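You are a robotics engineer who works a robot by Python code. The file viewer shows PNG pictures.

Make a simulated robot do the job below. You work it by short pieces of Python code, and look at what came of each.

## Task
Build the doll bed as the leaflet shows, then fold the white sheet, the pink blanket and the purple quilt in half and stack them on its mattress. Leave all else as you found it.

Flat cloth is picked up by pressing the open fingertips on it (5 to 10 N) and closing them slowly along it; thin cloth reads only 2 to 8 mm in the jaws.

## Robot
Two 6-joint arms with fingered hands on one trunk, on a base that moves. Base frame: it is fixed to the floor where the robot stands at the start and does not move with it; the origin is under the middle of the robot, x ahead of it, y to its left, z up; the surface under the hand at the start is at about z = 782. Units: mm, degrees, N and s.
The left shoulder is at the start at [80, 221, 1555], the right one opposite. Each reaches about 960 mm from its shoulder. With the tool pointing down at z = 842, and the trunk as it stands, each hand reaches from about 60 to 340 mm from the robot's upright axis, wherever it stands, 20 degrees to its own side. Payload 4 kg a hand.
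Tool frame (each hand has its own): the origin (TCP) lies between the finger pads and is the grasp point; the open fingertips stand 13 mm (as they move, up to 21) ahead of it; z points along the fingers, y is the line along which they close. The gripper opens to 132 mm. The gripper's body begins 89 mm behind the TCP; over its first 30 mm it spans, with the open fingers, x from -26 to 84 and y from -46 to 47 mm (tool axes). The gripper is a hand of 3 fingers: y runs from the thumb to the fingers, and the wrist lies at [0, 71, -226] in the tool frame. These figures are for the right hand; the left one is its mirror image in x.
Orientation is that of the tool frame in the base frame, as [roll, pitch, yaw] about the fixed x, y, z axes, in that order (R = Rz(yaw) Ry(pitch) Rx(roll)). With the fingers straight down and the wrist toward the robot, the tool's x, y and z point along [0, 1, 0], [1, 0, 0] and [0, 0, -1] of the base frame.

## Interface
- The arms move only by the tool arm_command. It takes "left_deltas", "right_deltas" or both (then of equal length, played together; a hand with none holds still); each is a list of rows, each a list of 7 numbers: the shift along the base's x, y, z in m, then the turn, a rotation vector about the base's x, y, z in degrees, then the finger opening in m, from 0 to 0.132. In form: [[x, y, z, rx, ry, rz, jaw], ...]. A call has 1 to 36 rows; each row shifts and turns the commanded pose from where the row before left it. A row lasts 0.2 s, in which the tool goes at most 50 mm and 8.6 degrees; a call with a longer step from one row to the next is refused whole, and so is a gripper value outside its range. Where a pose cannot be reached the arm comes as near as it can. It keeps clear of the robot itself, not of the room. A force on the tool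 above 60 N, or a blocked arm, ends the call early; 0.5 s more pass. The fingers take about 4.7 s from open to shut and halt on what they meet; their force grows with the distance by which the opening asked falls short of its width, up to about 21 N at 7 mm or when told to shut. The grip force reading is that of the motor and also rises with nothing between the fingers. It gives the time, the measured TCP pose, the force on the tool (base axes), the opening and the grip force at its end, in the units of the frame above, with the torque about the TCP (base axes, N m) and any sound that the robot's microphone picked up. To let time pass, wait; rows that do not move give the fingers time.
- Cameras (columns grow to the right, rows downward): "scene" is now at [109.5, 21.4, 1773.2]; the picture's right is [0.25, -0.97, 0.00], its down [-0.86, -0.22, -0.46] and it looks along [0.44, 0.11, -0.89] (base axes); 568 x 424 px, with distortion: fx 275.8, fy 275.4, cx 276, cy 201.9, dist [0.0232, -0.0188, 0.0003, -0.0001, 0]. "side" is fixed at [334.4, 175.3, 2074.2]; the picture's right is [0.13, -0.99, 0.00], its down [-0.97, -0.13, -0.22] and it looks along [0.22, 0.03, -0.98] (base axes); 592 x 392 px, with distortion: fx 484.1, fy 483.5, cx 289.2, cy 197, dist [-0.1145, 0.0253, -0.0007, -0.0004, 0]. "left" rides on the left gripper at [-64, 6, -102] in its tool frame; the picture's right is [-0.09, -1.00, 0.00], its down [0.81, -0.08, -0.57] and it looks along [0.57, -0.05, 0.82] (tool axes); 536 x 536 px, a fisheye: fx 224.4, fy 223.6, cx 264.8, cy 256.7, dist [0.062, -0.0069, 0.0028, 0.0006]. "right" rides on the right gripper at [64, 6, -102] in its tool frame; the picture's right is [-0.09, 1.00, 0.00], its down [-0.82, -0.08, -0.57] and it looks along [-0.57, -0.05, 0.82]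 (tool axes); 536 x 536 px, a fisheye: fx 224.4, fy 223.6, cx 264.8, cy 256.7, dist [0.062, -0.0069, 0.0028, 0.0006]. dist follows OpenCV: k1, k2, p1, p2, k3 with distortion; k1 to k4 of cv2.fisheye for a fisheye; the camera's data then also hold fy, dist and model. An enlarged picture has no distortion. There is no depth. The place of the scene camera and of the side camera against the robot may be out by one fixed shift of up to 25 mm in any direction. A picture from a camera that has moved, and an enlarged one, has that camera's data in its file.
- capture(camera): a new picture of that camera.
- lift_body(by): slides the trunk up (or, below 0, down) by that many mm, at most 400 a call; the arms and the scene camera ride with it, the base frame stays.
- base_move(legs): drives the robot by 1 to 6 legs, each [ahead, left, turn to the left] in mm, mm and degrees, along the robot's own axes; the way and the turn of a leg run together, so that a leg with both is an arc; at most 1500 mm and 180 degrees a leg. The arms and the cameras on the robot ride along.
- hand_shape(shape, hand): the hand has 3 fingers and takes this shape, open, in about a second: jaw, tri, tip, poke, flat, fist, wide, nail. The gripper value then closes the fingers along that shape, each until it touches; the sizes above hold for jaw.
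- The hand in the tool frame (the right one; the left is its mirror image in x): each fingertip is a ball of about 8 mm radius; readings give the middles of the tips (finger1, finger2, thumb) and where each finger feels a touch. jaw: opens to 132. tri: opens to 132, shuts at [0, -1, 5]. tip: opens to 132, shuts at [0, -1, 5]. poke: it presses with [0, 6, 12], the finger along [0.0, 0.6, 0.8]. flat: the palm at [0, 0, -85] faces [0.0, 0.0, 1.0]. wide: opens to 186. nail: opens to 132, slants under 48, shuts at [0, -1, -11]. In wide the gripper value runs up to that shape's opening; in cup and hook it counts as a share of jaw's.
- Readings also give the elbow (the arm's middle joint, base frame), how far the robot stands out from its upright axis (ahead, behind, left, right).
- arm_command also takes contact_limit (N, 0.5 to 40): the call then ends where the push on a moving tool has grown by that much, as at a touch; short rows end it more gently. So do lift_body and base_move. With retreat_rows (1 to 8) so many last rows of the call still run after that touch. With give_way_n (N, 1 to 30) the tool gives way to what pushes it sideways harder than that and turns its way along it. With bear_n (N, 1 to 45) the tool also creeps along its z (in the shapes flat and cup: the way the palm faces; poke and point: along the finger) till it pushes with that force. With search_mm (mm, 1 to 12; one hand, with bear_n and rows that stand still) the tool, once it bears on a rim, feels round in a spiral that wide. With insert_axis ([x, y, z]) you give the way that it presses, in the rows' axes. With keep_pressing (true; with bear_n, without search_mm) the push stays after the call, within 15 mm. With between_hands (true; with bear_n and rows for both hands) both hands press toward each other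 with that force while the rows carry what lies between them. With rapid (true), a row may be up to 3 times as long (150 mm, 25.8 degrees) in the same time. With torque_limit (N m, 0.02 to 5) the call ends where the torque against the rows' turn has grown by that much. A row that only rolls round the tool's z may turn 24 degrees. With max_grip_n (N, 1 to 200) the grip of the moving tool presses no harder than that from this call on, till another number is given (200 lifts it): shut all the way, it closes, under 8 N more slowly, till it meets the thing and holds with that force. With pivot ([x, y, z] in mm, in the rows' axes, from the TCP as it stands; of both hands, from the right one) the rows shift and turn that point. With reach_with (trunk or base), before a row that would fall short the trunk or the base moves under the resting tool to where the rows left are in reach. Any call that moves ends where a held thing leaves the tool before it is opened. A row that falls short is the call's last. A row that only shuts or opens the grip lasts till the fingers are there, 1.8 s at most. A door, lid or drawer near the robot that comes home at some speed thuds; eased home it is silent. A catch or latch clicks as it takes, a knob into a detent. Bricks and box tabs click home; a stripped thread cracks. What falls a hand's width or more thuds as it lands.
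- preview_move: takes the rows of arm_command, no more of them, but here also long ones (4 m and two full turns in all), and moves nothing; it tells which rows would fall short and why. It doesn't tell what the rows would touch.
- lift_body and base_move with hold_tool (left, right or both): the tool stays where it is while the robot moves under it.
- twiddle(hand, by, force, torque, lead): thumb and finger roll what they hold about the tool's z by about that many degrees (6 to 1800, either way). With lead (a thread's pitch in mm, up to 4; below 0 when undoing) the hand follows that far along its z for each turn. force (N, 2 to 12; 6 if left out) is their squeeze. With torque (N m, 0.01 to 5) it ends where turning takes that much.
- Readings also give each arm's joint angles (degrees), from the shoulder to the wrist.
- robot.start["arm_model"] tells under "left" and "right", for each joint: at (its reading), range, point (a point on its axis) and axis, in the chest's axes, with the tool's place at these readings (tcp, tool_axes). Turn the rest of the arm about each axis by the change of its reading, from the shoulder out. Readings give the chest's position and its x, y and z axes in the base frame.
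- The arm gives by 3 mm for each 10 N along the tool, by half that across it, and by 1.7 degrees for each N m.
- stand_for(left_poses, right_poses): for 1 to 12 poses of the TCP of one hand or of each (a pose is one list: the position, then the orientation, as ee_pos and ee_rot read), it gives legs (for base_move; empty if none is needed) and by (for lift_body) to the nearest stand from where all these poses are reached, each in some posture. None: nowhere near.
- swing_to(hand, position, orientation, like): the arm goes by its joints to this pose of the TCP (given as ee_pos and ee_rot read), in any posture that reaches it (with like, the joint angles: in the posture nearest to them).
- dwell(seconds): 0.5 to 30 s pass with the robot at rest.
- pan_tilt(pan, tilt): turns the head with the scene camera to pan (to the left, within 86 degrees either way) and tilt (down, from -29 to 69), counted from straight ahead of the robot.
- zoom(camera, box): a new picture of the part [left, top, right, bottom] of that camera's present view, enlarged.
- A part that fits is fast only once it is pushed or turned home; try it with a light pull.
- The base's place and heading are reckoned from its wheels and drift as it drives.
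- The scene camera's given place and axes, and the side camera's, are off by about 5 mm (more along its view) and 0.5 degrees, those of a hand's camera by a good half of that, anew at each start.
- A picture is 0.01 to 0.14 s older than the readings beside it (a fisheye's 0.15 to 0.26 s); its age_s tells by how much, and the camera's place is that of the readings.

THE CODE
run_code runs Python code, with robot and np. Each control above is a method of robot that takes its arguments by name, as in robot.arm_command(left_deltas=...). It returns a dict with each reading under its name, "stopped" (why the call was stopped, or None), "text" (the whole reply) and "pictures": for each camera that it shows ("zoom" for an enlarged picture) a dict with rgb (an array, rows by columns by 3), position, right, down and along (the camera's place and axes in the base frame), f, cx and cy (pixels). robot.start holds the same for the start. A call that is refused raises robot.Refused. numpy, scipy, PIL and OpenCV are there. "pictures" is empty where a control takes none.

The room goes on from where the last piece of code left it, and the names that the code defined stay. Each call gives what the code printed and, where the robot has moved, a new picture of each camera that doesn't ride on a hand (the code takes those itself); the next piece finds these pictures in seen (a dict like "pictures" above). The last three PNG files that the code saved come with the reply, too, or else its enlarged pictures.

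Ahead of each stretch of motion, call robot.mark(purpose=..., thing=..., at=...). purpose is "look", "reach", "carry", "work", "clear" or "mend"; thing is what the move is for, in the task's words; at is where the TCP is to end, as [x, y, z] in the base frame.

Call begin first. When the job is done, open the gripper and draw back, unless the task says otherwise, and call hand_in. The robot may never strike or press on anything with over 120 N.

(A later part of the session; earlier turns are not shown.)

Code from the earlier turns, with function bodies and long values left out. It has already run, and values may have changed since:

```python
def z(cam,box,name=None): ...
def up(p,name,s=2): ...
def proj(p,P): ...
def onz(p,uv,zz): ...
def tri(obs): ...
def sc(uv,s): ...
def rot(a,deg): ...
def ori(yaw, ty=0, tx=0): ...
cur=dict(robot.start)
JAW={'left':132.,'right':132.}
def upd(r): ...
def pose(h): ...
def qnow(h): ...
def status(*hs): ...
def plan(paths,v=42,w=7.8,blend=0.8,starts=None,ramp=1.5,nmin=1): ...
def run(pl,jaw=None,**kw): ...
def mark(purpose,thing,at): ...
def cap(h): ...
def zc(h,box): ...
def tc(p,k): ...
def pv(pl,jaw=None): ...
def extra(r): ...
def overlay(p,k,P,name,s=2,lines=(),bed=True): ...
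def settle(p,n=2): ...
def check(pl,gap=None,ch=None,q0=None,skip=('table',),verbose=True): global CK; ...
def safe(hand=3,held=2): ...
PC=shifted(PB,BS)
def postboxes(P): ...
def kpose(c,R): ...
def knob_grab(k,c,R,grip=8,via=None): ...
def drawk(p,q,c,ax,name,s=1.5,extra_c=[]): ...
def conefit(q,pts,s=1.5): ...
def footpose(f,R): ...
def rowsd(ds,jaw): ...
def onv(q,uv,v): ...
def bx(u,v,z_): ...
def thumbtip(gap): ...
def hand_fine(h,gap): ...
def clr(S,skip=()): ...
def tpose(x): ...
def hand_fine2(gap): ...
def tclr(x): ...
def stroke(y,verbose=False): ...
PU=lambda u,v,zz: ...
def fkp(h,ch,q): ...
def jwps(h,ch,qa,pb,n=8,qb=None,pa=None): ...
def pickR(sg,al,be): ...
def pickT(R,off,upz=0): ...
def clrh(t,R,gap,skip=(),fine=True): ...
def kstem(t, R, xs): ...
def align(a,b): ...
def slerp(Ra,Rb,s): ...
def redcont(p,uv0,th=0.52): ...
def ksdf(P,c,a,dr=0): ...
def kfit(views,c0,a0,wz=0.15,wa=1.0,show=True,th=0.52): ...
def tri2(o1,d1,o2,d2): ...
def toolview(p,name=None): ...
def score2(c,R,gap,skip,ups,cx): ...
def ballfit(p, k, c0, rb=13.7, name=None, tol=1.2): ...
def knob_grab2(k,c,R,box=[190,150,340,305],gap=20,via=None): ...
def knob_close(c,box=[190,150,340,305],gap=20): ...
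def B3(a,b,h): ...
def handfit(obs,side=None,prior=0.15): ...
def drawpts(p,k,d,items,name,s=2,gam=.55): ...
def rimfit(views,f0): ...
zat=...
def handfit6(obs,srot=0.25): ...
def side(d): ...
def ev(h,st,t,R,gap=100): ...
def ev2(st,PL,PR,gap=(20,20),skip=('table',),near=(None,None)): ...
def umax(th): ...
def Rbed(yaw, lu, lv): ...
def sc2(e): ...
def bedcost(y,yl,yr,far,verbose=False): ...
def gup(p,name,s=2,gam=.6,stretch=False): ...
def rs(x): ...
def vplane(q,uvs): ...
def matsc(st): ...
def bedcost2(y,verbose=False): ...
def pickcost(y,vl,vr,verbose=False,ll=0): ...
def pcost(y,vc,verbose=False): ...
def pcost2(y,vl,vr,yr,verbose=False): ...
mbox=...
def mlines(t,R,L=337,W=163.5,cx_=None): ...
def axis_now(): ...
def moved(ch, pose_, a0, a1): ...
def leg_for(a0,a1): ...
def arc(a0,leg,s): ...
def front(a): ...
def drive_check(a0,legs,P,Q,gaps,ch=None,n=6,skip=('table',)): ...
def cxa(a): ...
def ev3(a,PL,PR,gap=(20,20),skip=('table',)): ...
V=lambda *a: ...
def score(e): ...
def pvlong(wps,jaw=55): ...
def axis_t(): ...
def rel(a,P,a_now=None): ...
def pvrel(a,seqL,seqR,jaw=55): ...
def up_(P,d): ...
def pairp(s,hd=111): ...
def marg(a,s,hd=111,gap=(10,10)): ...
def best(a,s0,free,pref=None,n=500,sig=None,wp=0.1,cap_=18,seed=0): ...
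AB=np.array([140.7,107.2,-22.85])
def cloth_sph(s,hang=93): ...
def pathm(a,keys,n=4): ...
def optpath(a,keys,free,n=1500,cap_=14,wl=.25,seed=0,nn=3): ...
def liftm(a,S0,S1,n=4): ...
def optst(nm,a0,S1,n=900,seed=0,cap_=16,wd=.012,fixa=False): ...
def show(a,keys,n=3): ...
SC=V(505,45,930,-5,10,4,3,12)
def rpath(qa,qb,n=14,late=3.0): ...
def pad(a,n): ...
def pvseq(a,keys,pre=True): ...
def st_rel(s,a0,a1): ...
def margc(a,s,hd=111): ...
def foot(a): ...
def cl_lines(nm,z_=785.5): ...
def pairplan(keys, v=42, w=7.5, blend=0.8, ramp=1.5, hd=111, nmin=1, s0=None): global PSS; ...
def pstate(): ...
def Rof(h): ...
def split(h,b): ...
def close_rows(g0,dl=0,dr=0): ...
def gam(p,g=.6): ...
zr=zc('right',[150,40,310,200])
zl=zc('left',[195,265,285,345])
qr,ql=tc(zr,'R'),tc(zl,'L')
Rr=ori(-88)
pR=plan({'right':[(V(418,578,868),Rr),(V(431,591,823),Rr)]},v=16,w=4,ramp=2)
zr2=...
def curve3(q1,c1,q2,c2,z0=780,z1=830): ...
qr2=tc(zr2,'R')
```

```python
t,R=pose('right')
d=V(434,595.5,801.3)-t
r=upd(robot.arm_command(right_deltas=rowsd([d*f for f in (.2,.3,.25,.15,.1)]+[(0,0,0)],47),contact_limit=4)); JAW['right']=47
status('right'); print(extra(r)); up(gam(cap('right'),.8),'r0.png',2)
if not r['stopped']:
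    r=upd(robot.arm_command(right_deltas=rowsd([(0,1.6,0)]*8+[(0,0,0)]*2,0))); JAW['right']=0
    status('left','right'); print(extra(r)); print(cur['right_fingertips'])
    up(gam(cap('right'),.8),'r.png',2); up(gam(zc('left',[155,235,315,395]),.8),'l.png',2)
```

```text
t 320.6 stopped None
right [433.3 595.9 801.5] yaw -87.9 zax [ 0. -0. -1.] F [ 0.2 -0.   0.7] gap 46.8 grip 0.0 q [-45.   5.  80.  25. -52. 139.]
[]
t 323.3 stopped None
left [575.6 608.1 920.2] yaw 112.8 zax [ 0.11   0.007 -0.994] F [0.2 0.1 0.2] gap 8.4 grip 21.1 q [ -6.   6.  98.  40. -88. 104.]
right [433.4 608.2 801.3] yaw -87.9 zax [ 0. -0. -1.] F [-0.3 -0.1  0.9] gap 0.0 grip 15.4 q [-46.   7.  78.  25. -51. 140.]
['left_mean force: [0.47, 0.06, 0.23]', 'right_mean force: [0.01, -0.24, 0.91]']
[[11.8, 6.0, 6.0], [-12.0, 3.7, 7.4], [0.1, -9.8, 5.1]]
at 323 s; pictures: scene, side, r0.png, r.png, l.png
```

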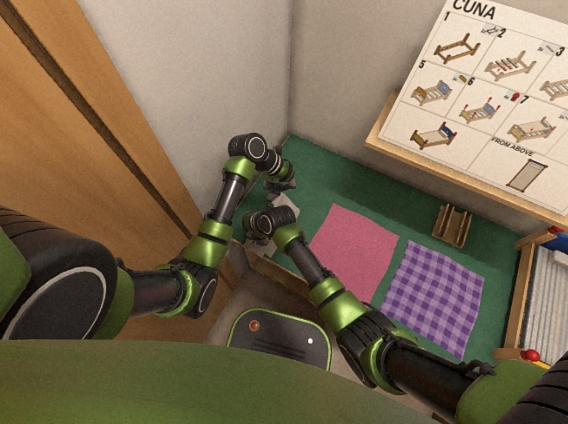

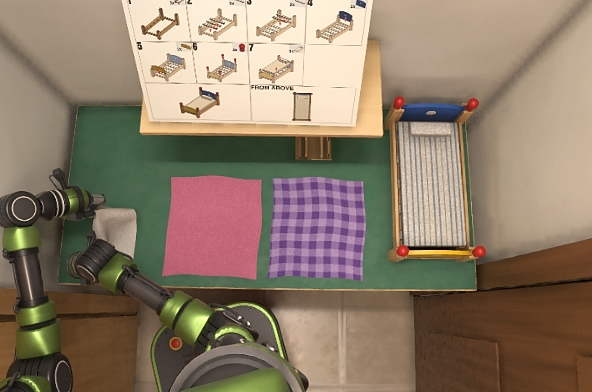

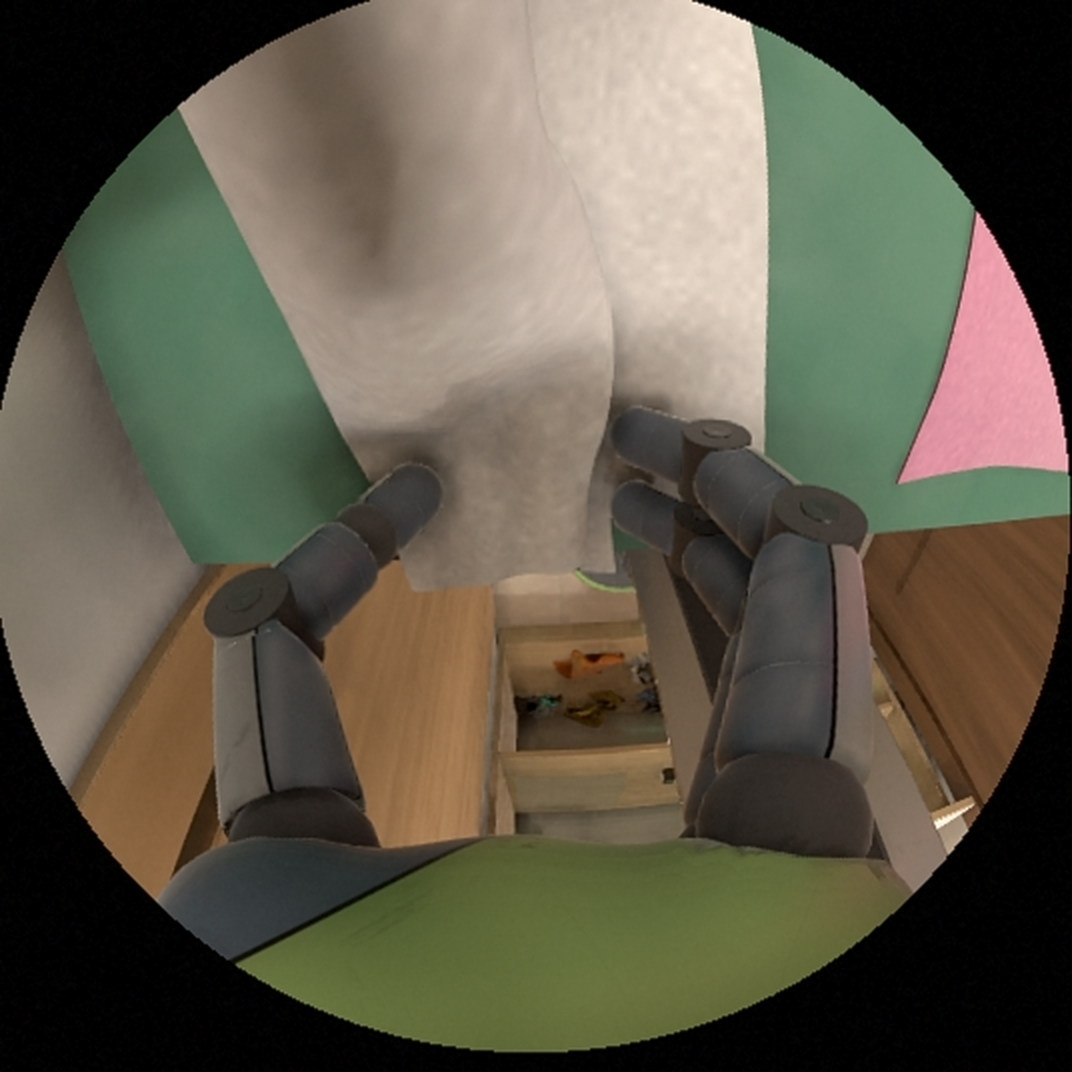

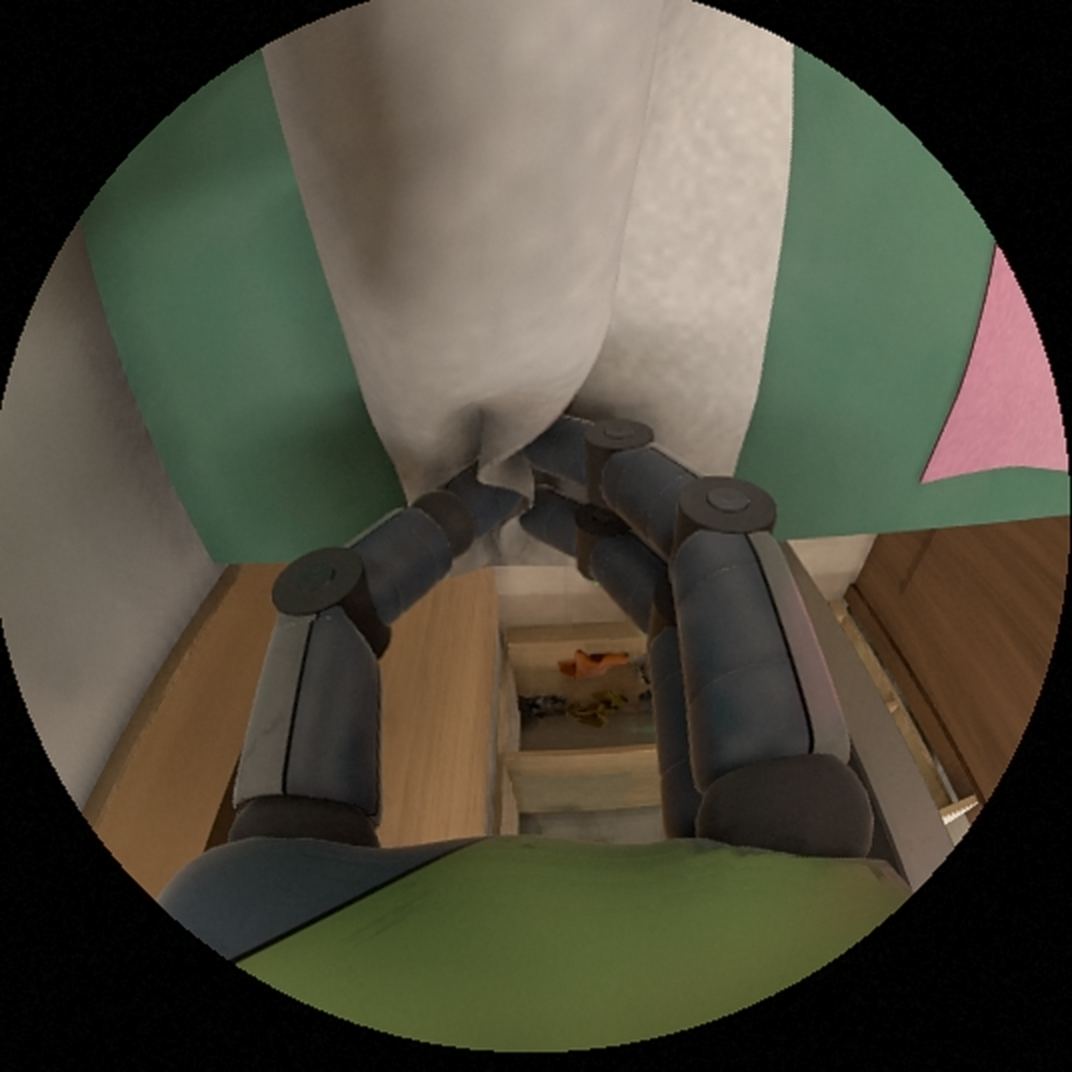

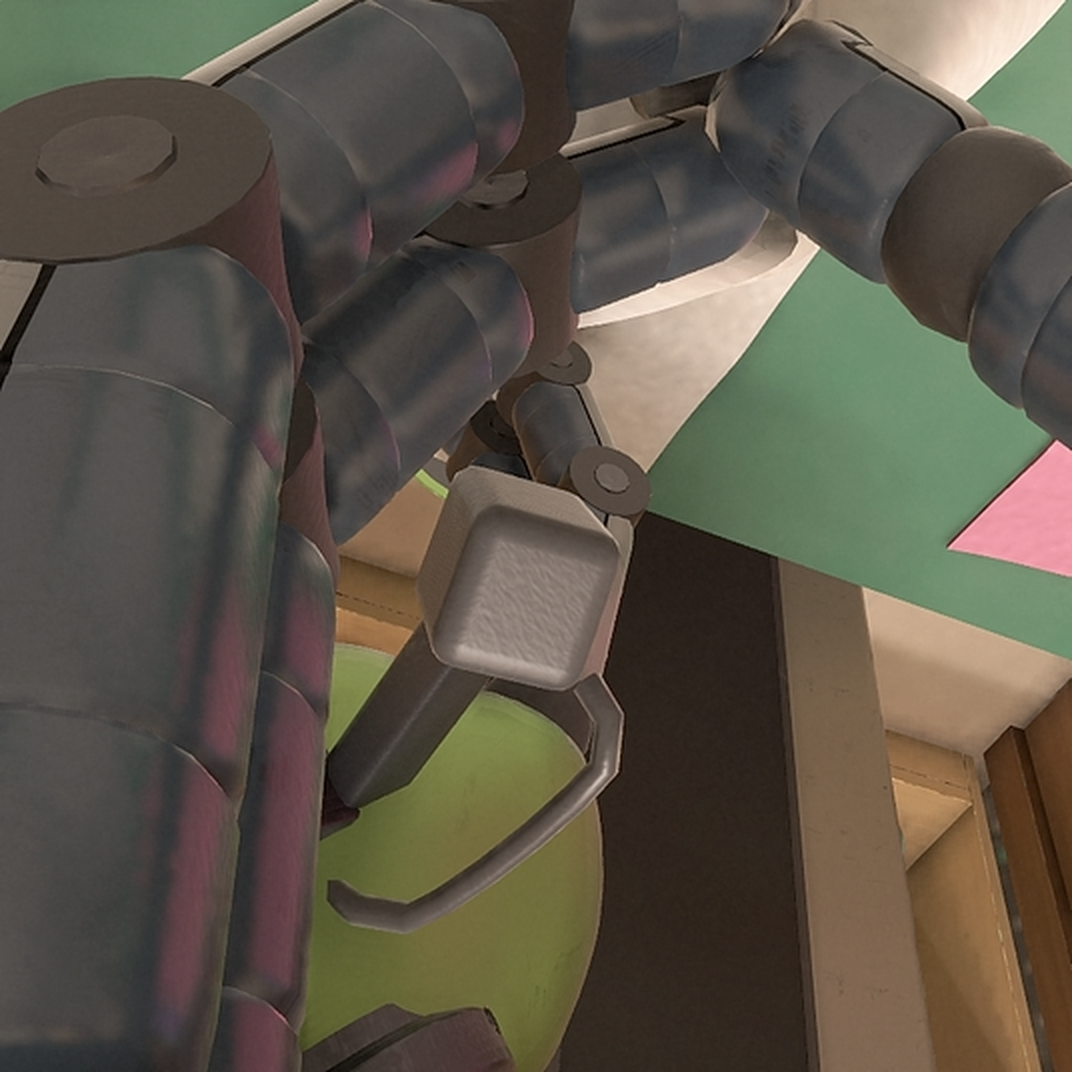

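```python
t,R=pose('right')
pR=plan({'right':[(t+V(-2,-2,14),R),(V(416,585,857),rot([1,0,0],8)@ori(-83))]},v=9,w=2,ramp=2)
check(pR,gap=10)
if safe() and pv(pR):
    r=run(settle(pR,2)); status('left','right'); print(extra(r)); print(cur['right_fingertips'])
    up(gam(cap('right'),.8),'r.png',2); up(gam(cap('left'),.8),'l.png',2); up(gam(zat('scene',(470,600,830),55),.7),'c.png',2)
```

```text
right 10 rows; joint margin (24, 8, 1) arm (169.6, 'ldoor12', 0) hand (100.3, 'ldoor27', 0) held (999,) dq 2 q end [-43.  -2.  95.  33. -56. 132.]
  arm to arm (33, 0, 26, 20)
["right joints allow a turn about the tool's z of: [20.0, -100.0]", 'stops so far: 1']
t 325.9 stopped None
left [575.7 608.  920.2] yaw 112.8 zax [ 0.11   0.007 -0.994] F [ 0.3 -0.   0.1] gap 8.4 grip 20.9 q [ -6.   6.  98.  40. -88. 104.]
right [416.7 585.3 856.9] yaw -83.1 zax [-0.     0.135 -0.991] F [-0.1  0.1  0.2] gap 0.0 grip 20.7 q [-43.  -2.  95.  32. -56. 133.]
['left_mean force: [0.47, 0.08, 0.18]', 'right_mean force: [0.07, 0.08, 0.15]']
[[12.0, 4.5, 6.0], [-11.7, 3.4, 6.8], [0.6, -7.6, 4.1]]
at 326 s; pictures: scene, side, r.png, l.png, c.png
```

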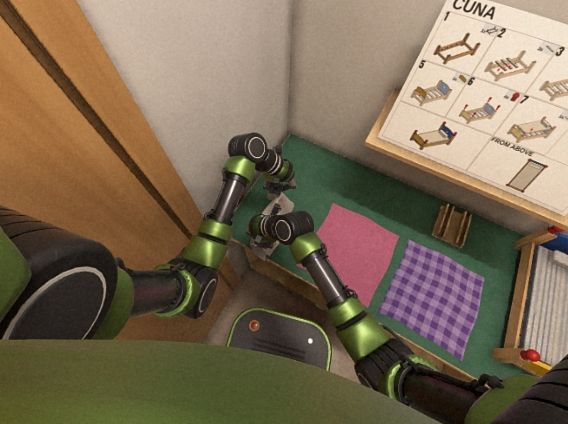

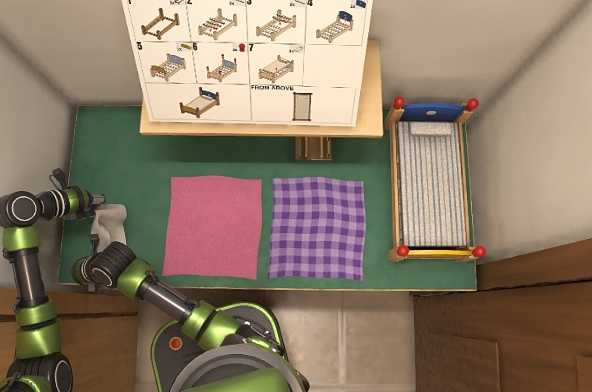

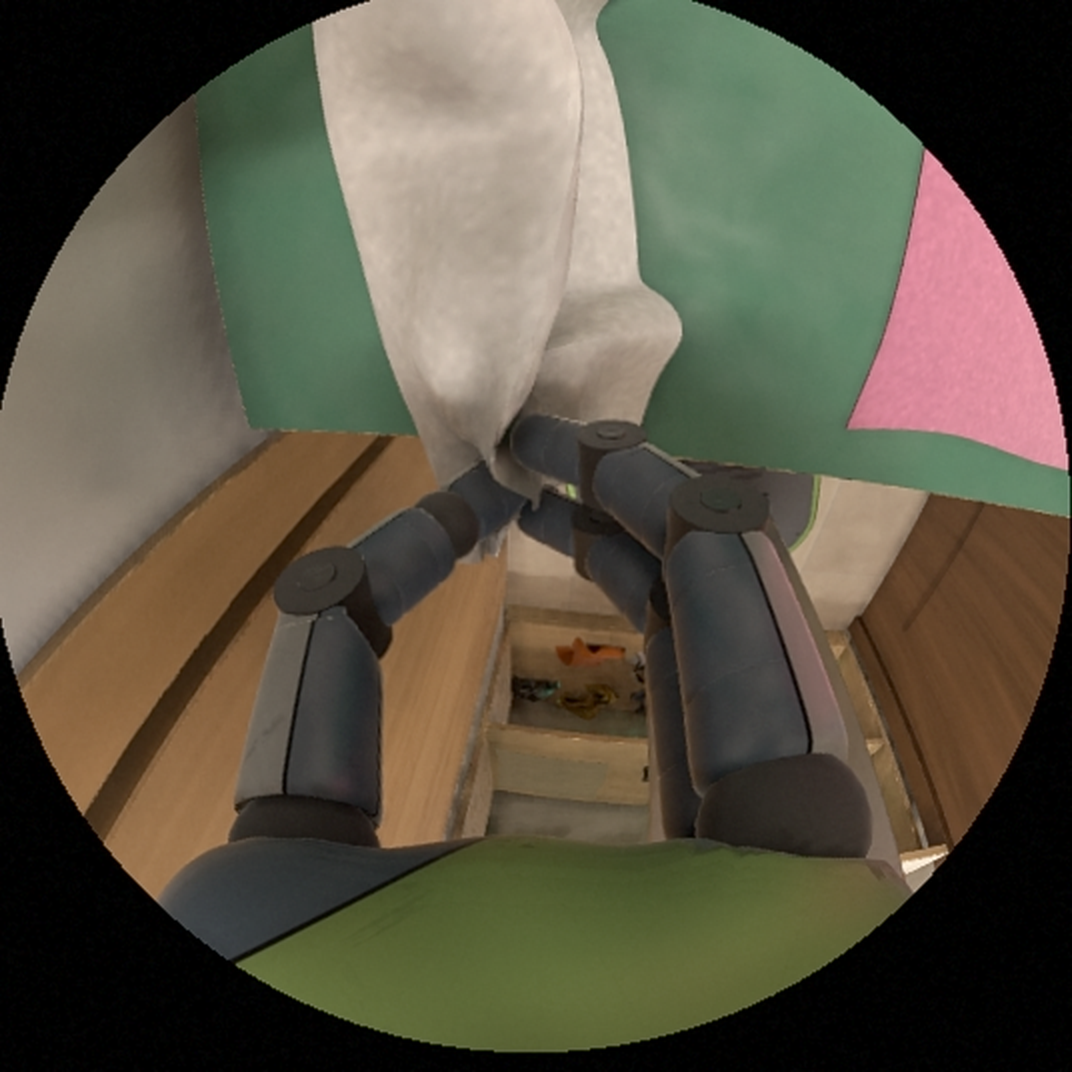

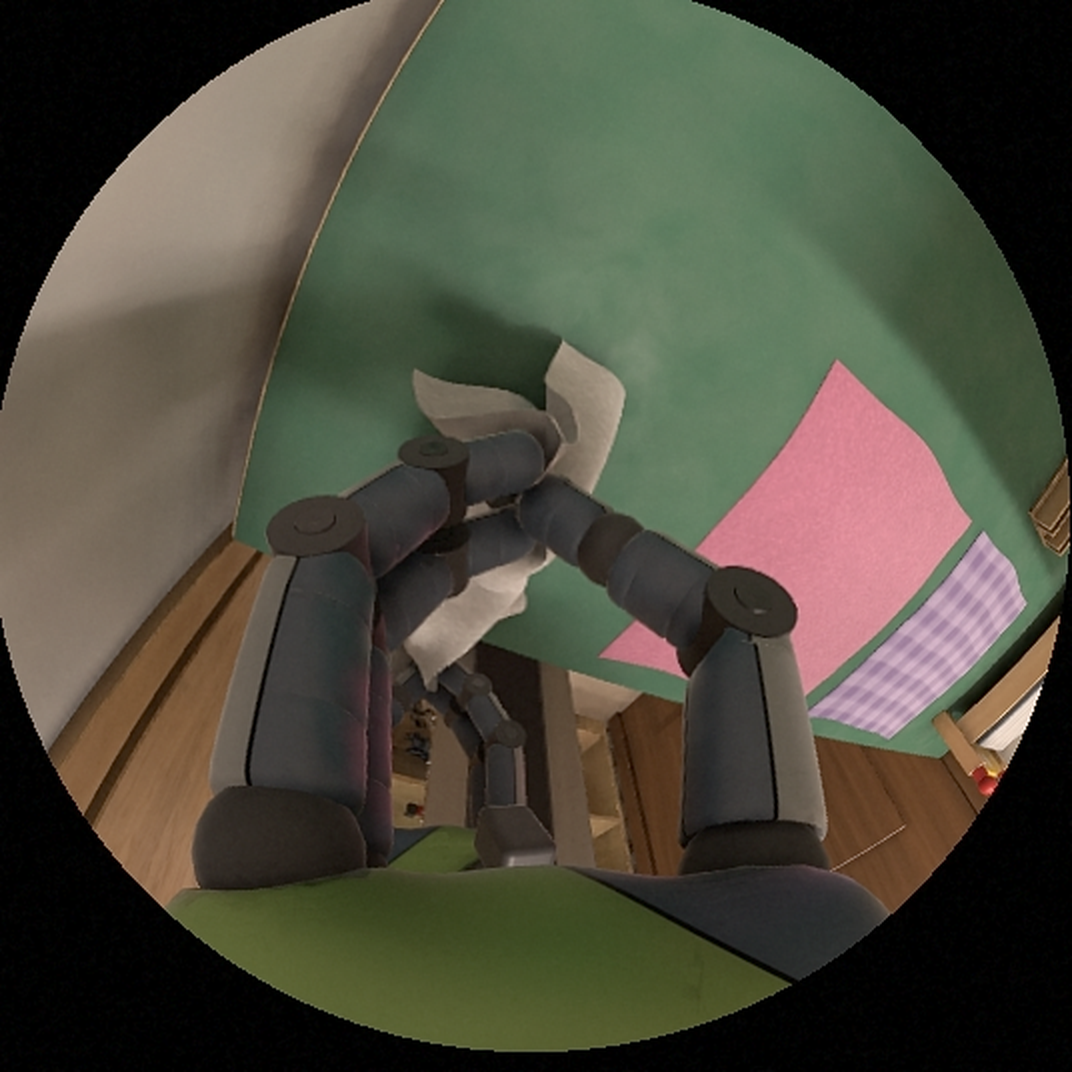

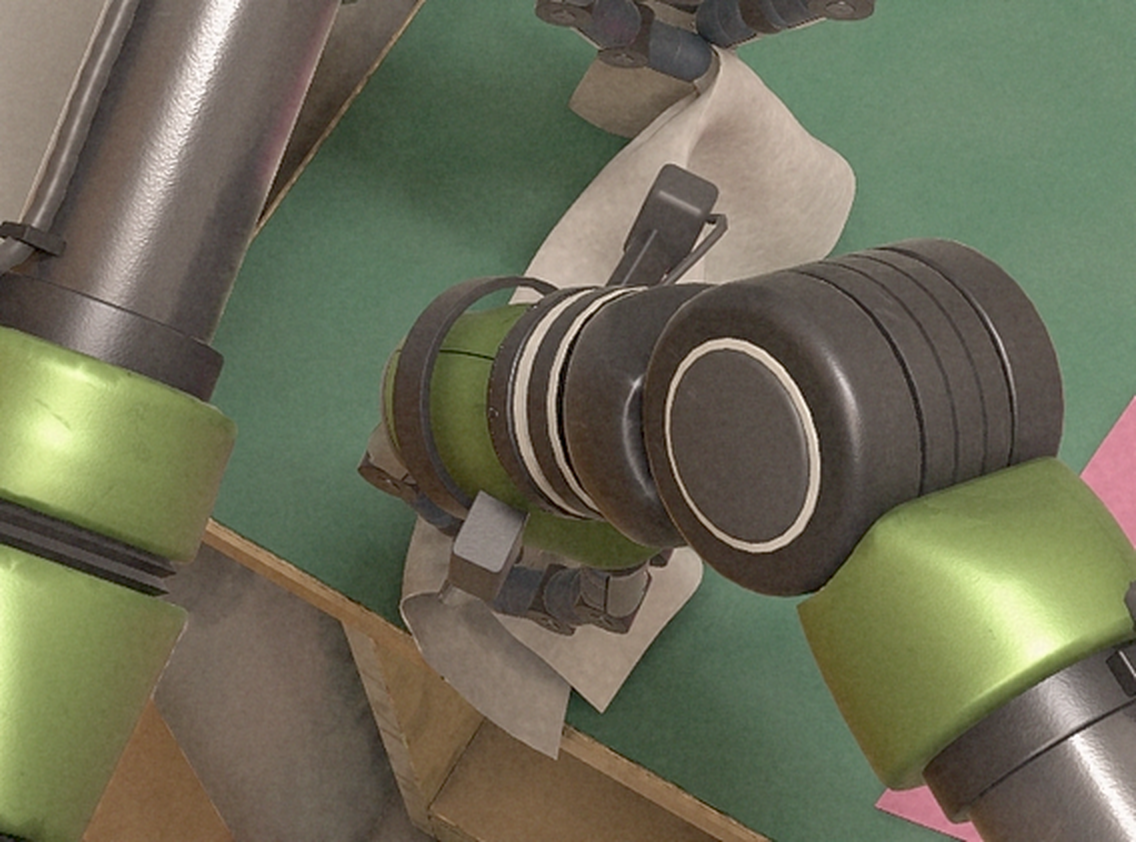

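```python
HD=104.5
CW=st_rel(SC,AB,axis_t()); CW[2]=935
Lp,Rp=pairp(CW,HD)
mark('carry','white sheet',(641,-220,880))
pC=plan({'left':[Lp],'right':[(V(385,545,905),rot([1,0,0],4)@ori(-70)),Rp]},v=16,w=3.5,ramp=2.5,blend=1.5)
check(pC,gap=10); print([round(np.linalg.norm(a[0]+8*a[1][:,2]-b[0]-8*b[1][:,2])) for a,b in zip(pC['left'],pC['right'])])
if safe() and pv(pC):
    r=run(settle(pC,3)); status('left','right'); print(extra(r)); print(cur['right_fingertips'])
    up(gam(cap('right'),.8),'r.png',2); up(gam(cap('left'),.8),'l.png',2); up(gam(zat('scene',(420,545,880),65),.7),'c.png',2)
```

```text
left 13 rows; joint margin (17, 11, 1) arm (40.5, 'lwall12', 0) hand (77.3, 'lwall8', 0) held (999,) dq 2 q end [ -6.  -9. 116.  36. -80. 113.]
right 13 rows; joint margin (16, 10, 1) arm (221.3, 'ldoor12', 0) hand (122.7, 'ldoor27', 0) held (999,) dq 4 q end [-55. -10. 121.  21. -91. 130.]
  arm to arm (36, 5, 43, 20)
[173, 172, 172, 172, 174, 176, 181, 186, 192, 198, 204, 208, 209]
["left joints allow a turn about the tool's z of: [50.0, -50.0]", "right joints allow a turn about the tool's z of: [40.0, -40.0]", 'stops so far: 1']
t 329.3 stopped None
left [504.9 599.6 943.1] yaw 123.8 zax [ 0.184  0.042 -0.982] F [-0.2 -0.6  0.8] gap 8.4 grip 21.0 q [ -6.  -9. 117.  36. -80. 113.]
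right [332.6 484.3 942.4] yaw -55.8 zax [ 0.158 -0.141 -0.977] F [1.6 1.1 0.6] gap 0.0 grip 21.6 q [-55. -10. 121.  21. -91. 130.]
['left_mean force: [-0.4, -0.55, 0.62]', 'right_mean force: [1.29, 1.22, 0.63]']
[[12.0, 4.5, 6.0], [-11.7, 3.4, 6.8], [0.6, -7.6, 4.1]]
at 330 s; pictures: scene, side, r.png, l.png, c.png
```

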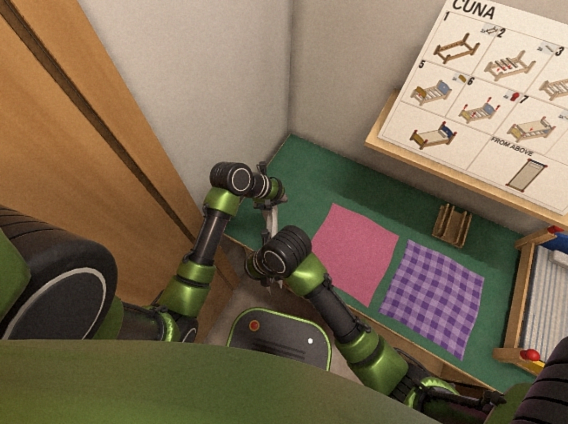

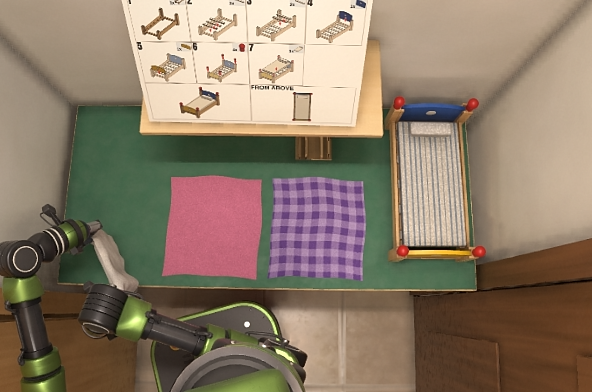

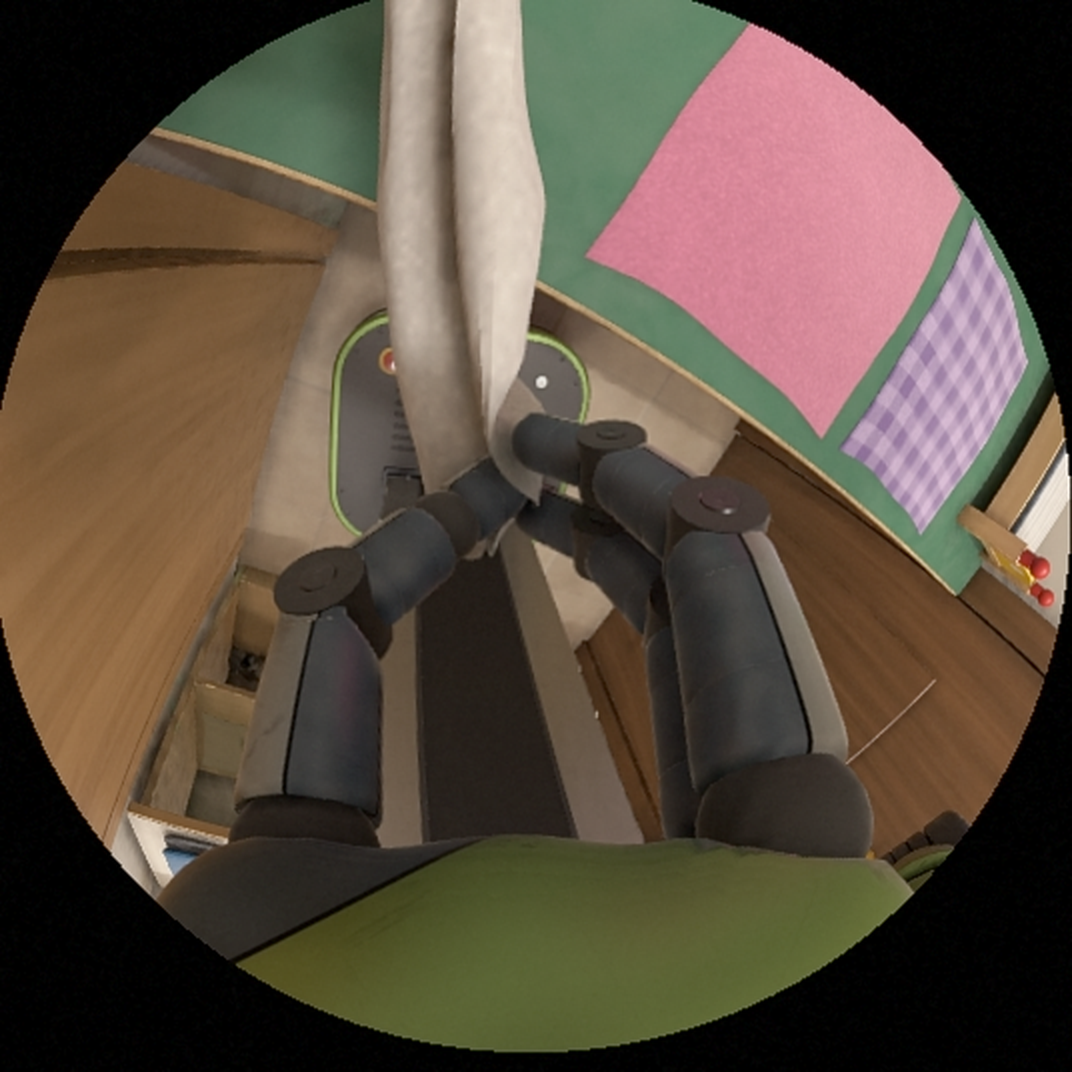

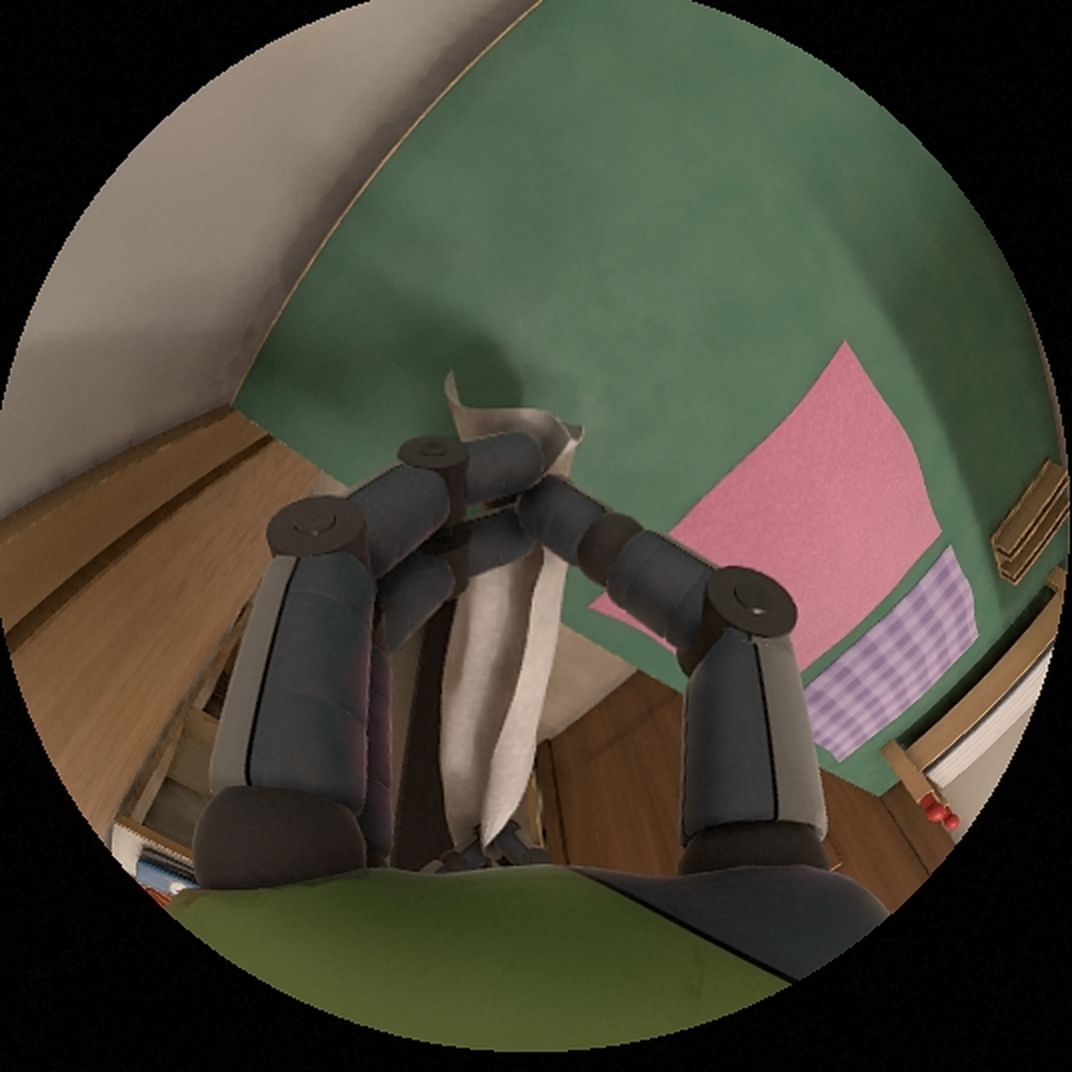

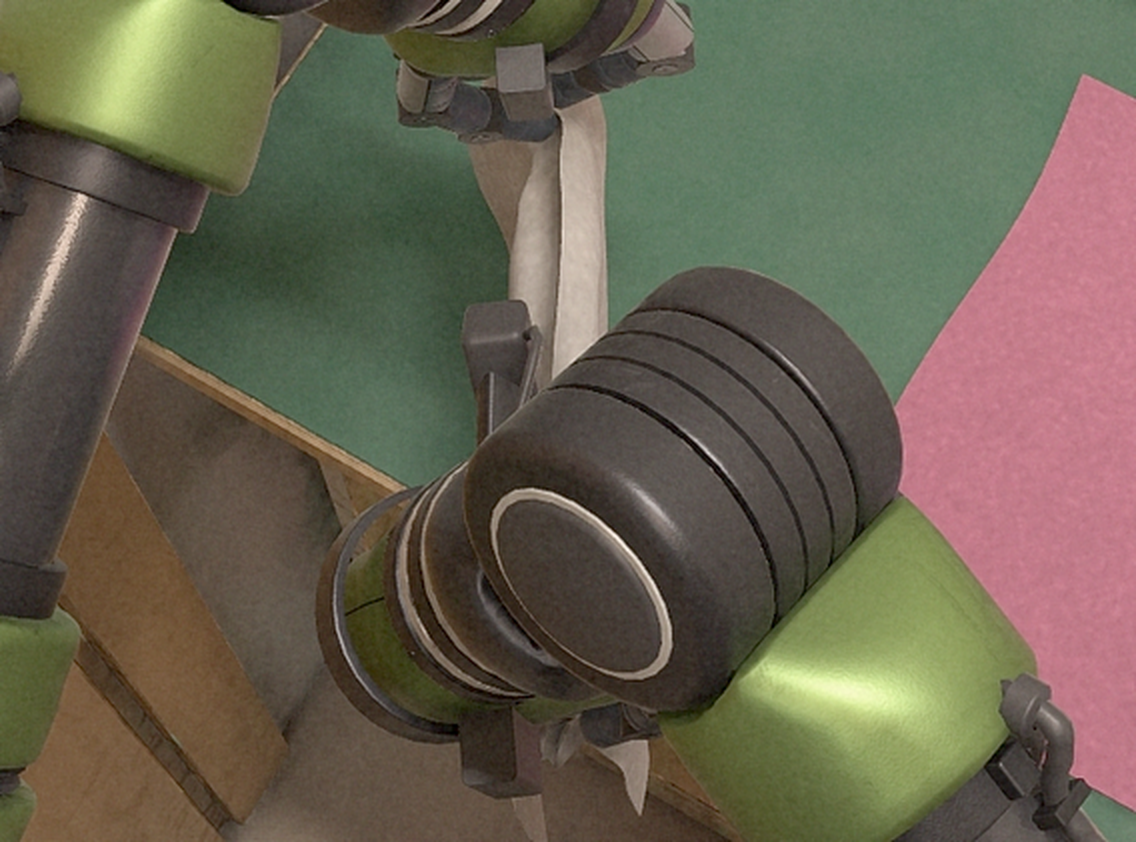

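```python
pz=zat('side',(440,550,880),55); PS,h0=pstate(); print(PS.round(1),h0)
d=rot([0,0,1],PS[3])[:,0]; c=PS[:3]
L=[(c-d*140-V(0,0,k),c+d*135-V(0,0,k)) for k in (0,50,100,125)]
overlay(gam(pz,.8),'S',PC,'s.png',lines=L,bed=False)
a0=axis_t(); ABt=V(141,104,-23); legB=leg_for(a0,ABt); print(a0,legB)
drive_check(a0,[legB],{h:pose(h) for h in ('left','right')},{h:qnow(h) for h in ('left','right')},{'left':10,'right':10},n=6)
```

```text
[420.1 541.6 934.9  34.1  10.1   4.    3.   11.9] 104.20661119294783
[ 97.98213585 360.16150133  16.15238574] [59.38808693462522, -258.1281853486302, -39.152385742721464]
[117.2 320.5   9.6] front 378.2 [[(123.0, 'ldoor4'), (150.8, 'shelf6')], [(272.1, 'table6'), (270.9, 'ldoor1')]]
[131.8 278.8   3.1] front 379.7 [[(148.1, 'shelf12'), (78.9, 'shelf6')], [(257.5, 'shelf13'), (244.5, 'shelf6')]]
[141.6 235.8  -3.4] front 390.1 [[(104.7, 'shelf12'), (60.1, 'shelf6')], [(245.6, 'shelf13'), (225.6, 'shelf6')]]
[146.4 191.9  -9.9] front 408.0 [[(82.9, 'shelf12'), (52.7, 'shelf6')], [(242.1, 'shelf13'), (215.4, 'shelf6')]]
[146.2 147.8 -16.5] front 418.9 [[(71.6, 'shelf12'), (51.5, 'shelf6')], [(216.8, 'rdoor5'), (214.1, 'shelf6')]]
[141. 104. -23.] front 422.8 [[(70.9, 'shelf12'), (55.5, 'shelf6')], [(174.3, 'rdoor5'), (168.1, 'kNL14')]]
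at 331 s; pictures: s.png
```

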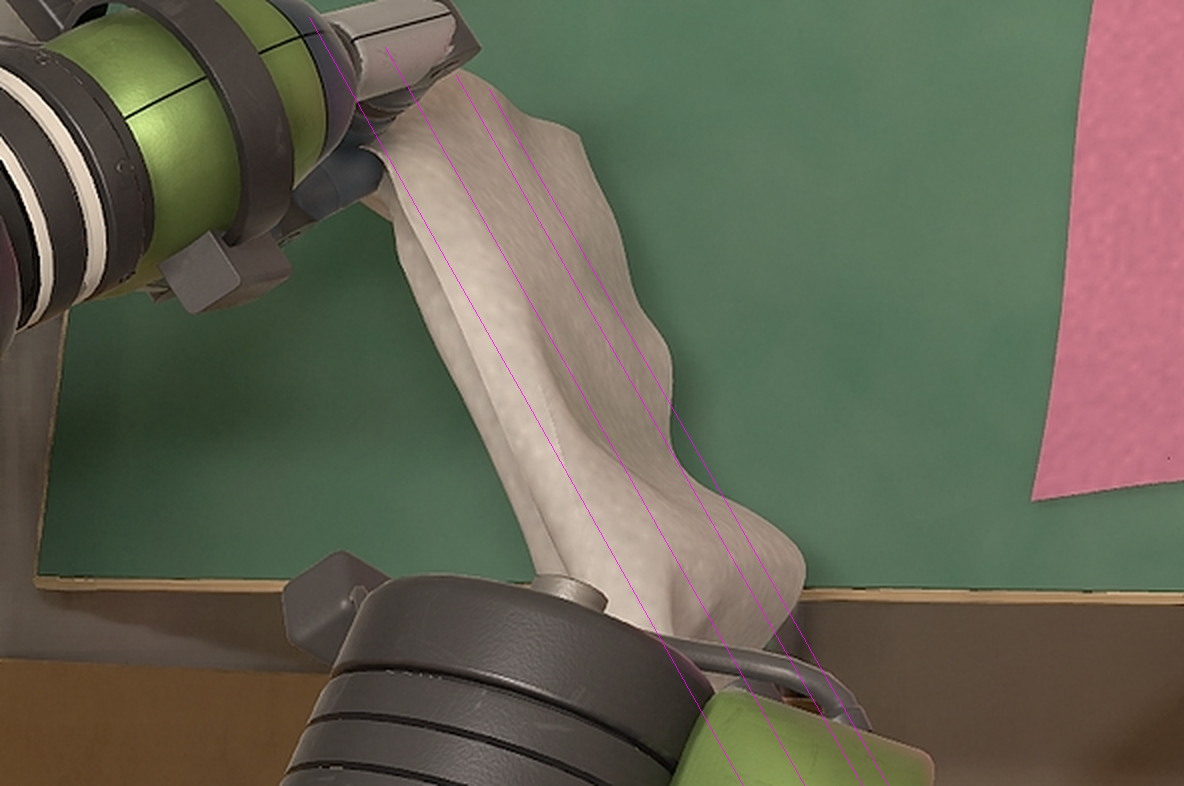

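```python
r=upd(robot.base_move(legs=[legB])); status('left','right'); print(extra(r)); print(axis_t()); print(cur['right_fingertips'])
pc_=robot.capture(camera='scene')['pictures']['scene'];  uv=proj(tc(pc_,'C'),np.array([669,-249,850.]))
pzc=z('scene',[int(uv[0]-100),int(uv[1]-80),int(uv[0]+100),int(uv[1]+70)]); overlay(pzc,'C',PC,'c.png',s=2,lines=mbox((669,-248.9,0),rot([0,0,1],90.1),839.3)[4:])
overlay(gam(cap('left'),.8),'L',PC,'l.png',lines=cl_lines('purple')+cl_lines('pink')); overlay(gam(cap('right'),.8),'R',PC,'r.png',lines=cl_lines('purple')+cl_lines('pink'))
```

```text
t 333.0 stopped None
left [611.3  33.6 943.2] yaw 85.1 zax [ 0.169 -0.084 -0.982] F [-1.1 -0.4  0.9] gap 8.1 grip 21.2 q [ -6.  -9. 117.  36. -80. 113.]
right [404.5  50.8 942.8] yaw -94.5 zax [ 0.035 -0.211 -0.977] F [1.3 0.2 0.4] gap 0.0 grip 21.2 q [-55. -10. 121.  21. -91. 129.]
[]
[140.17310064  97.55789798 -22.64761426]
[[12.0, 4.5, 6.0], [-11.7, 3.4, 6.8], [0.6, -7.6, 4.1]]
at 334 s; pictures: scene, side, c.png, l.png, r.png
```

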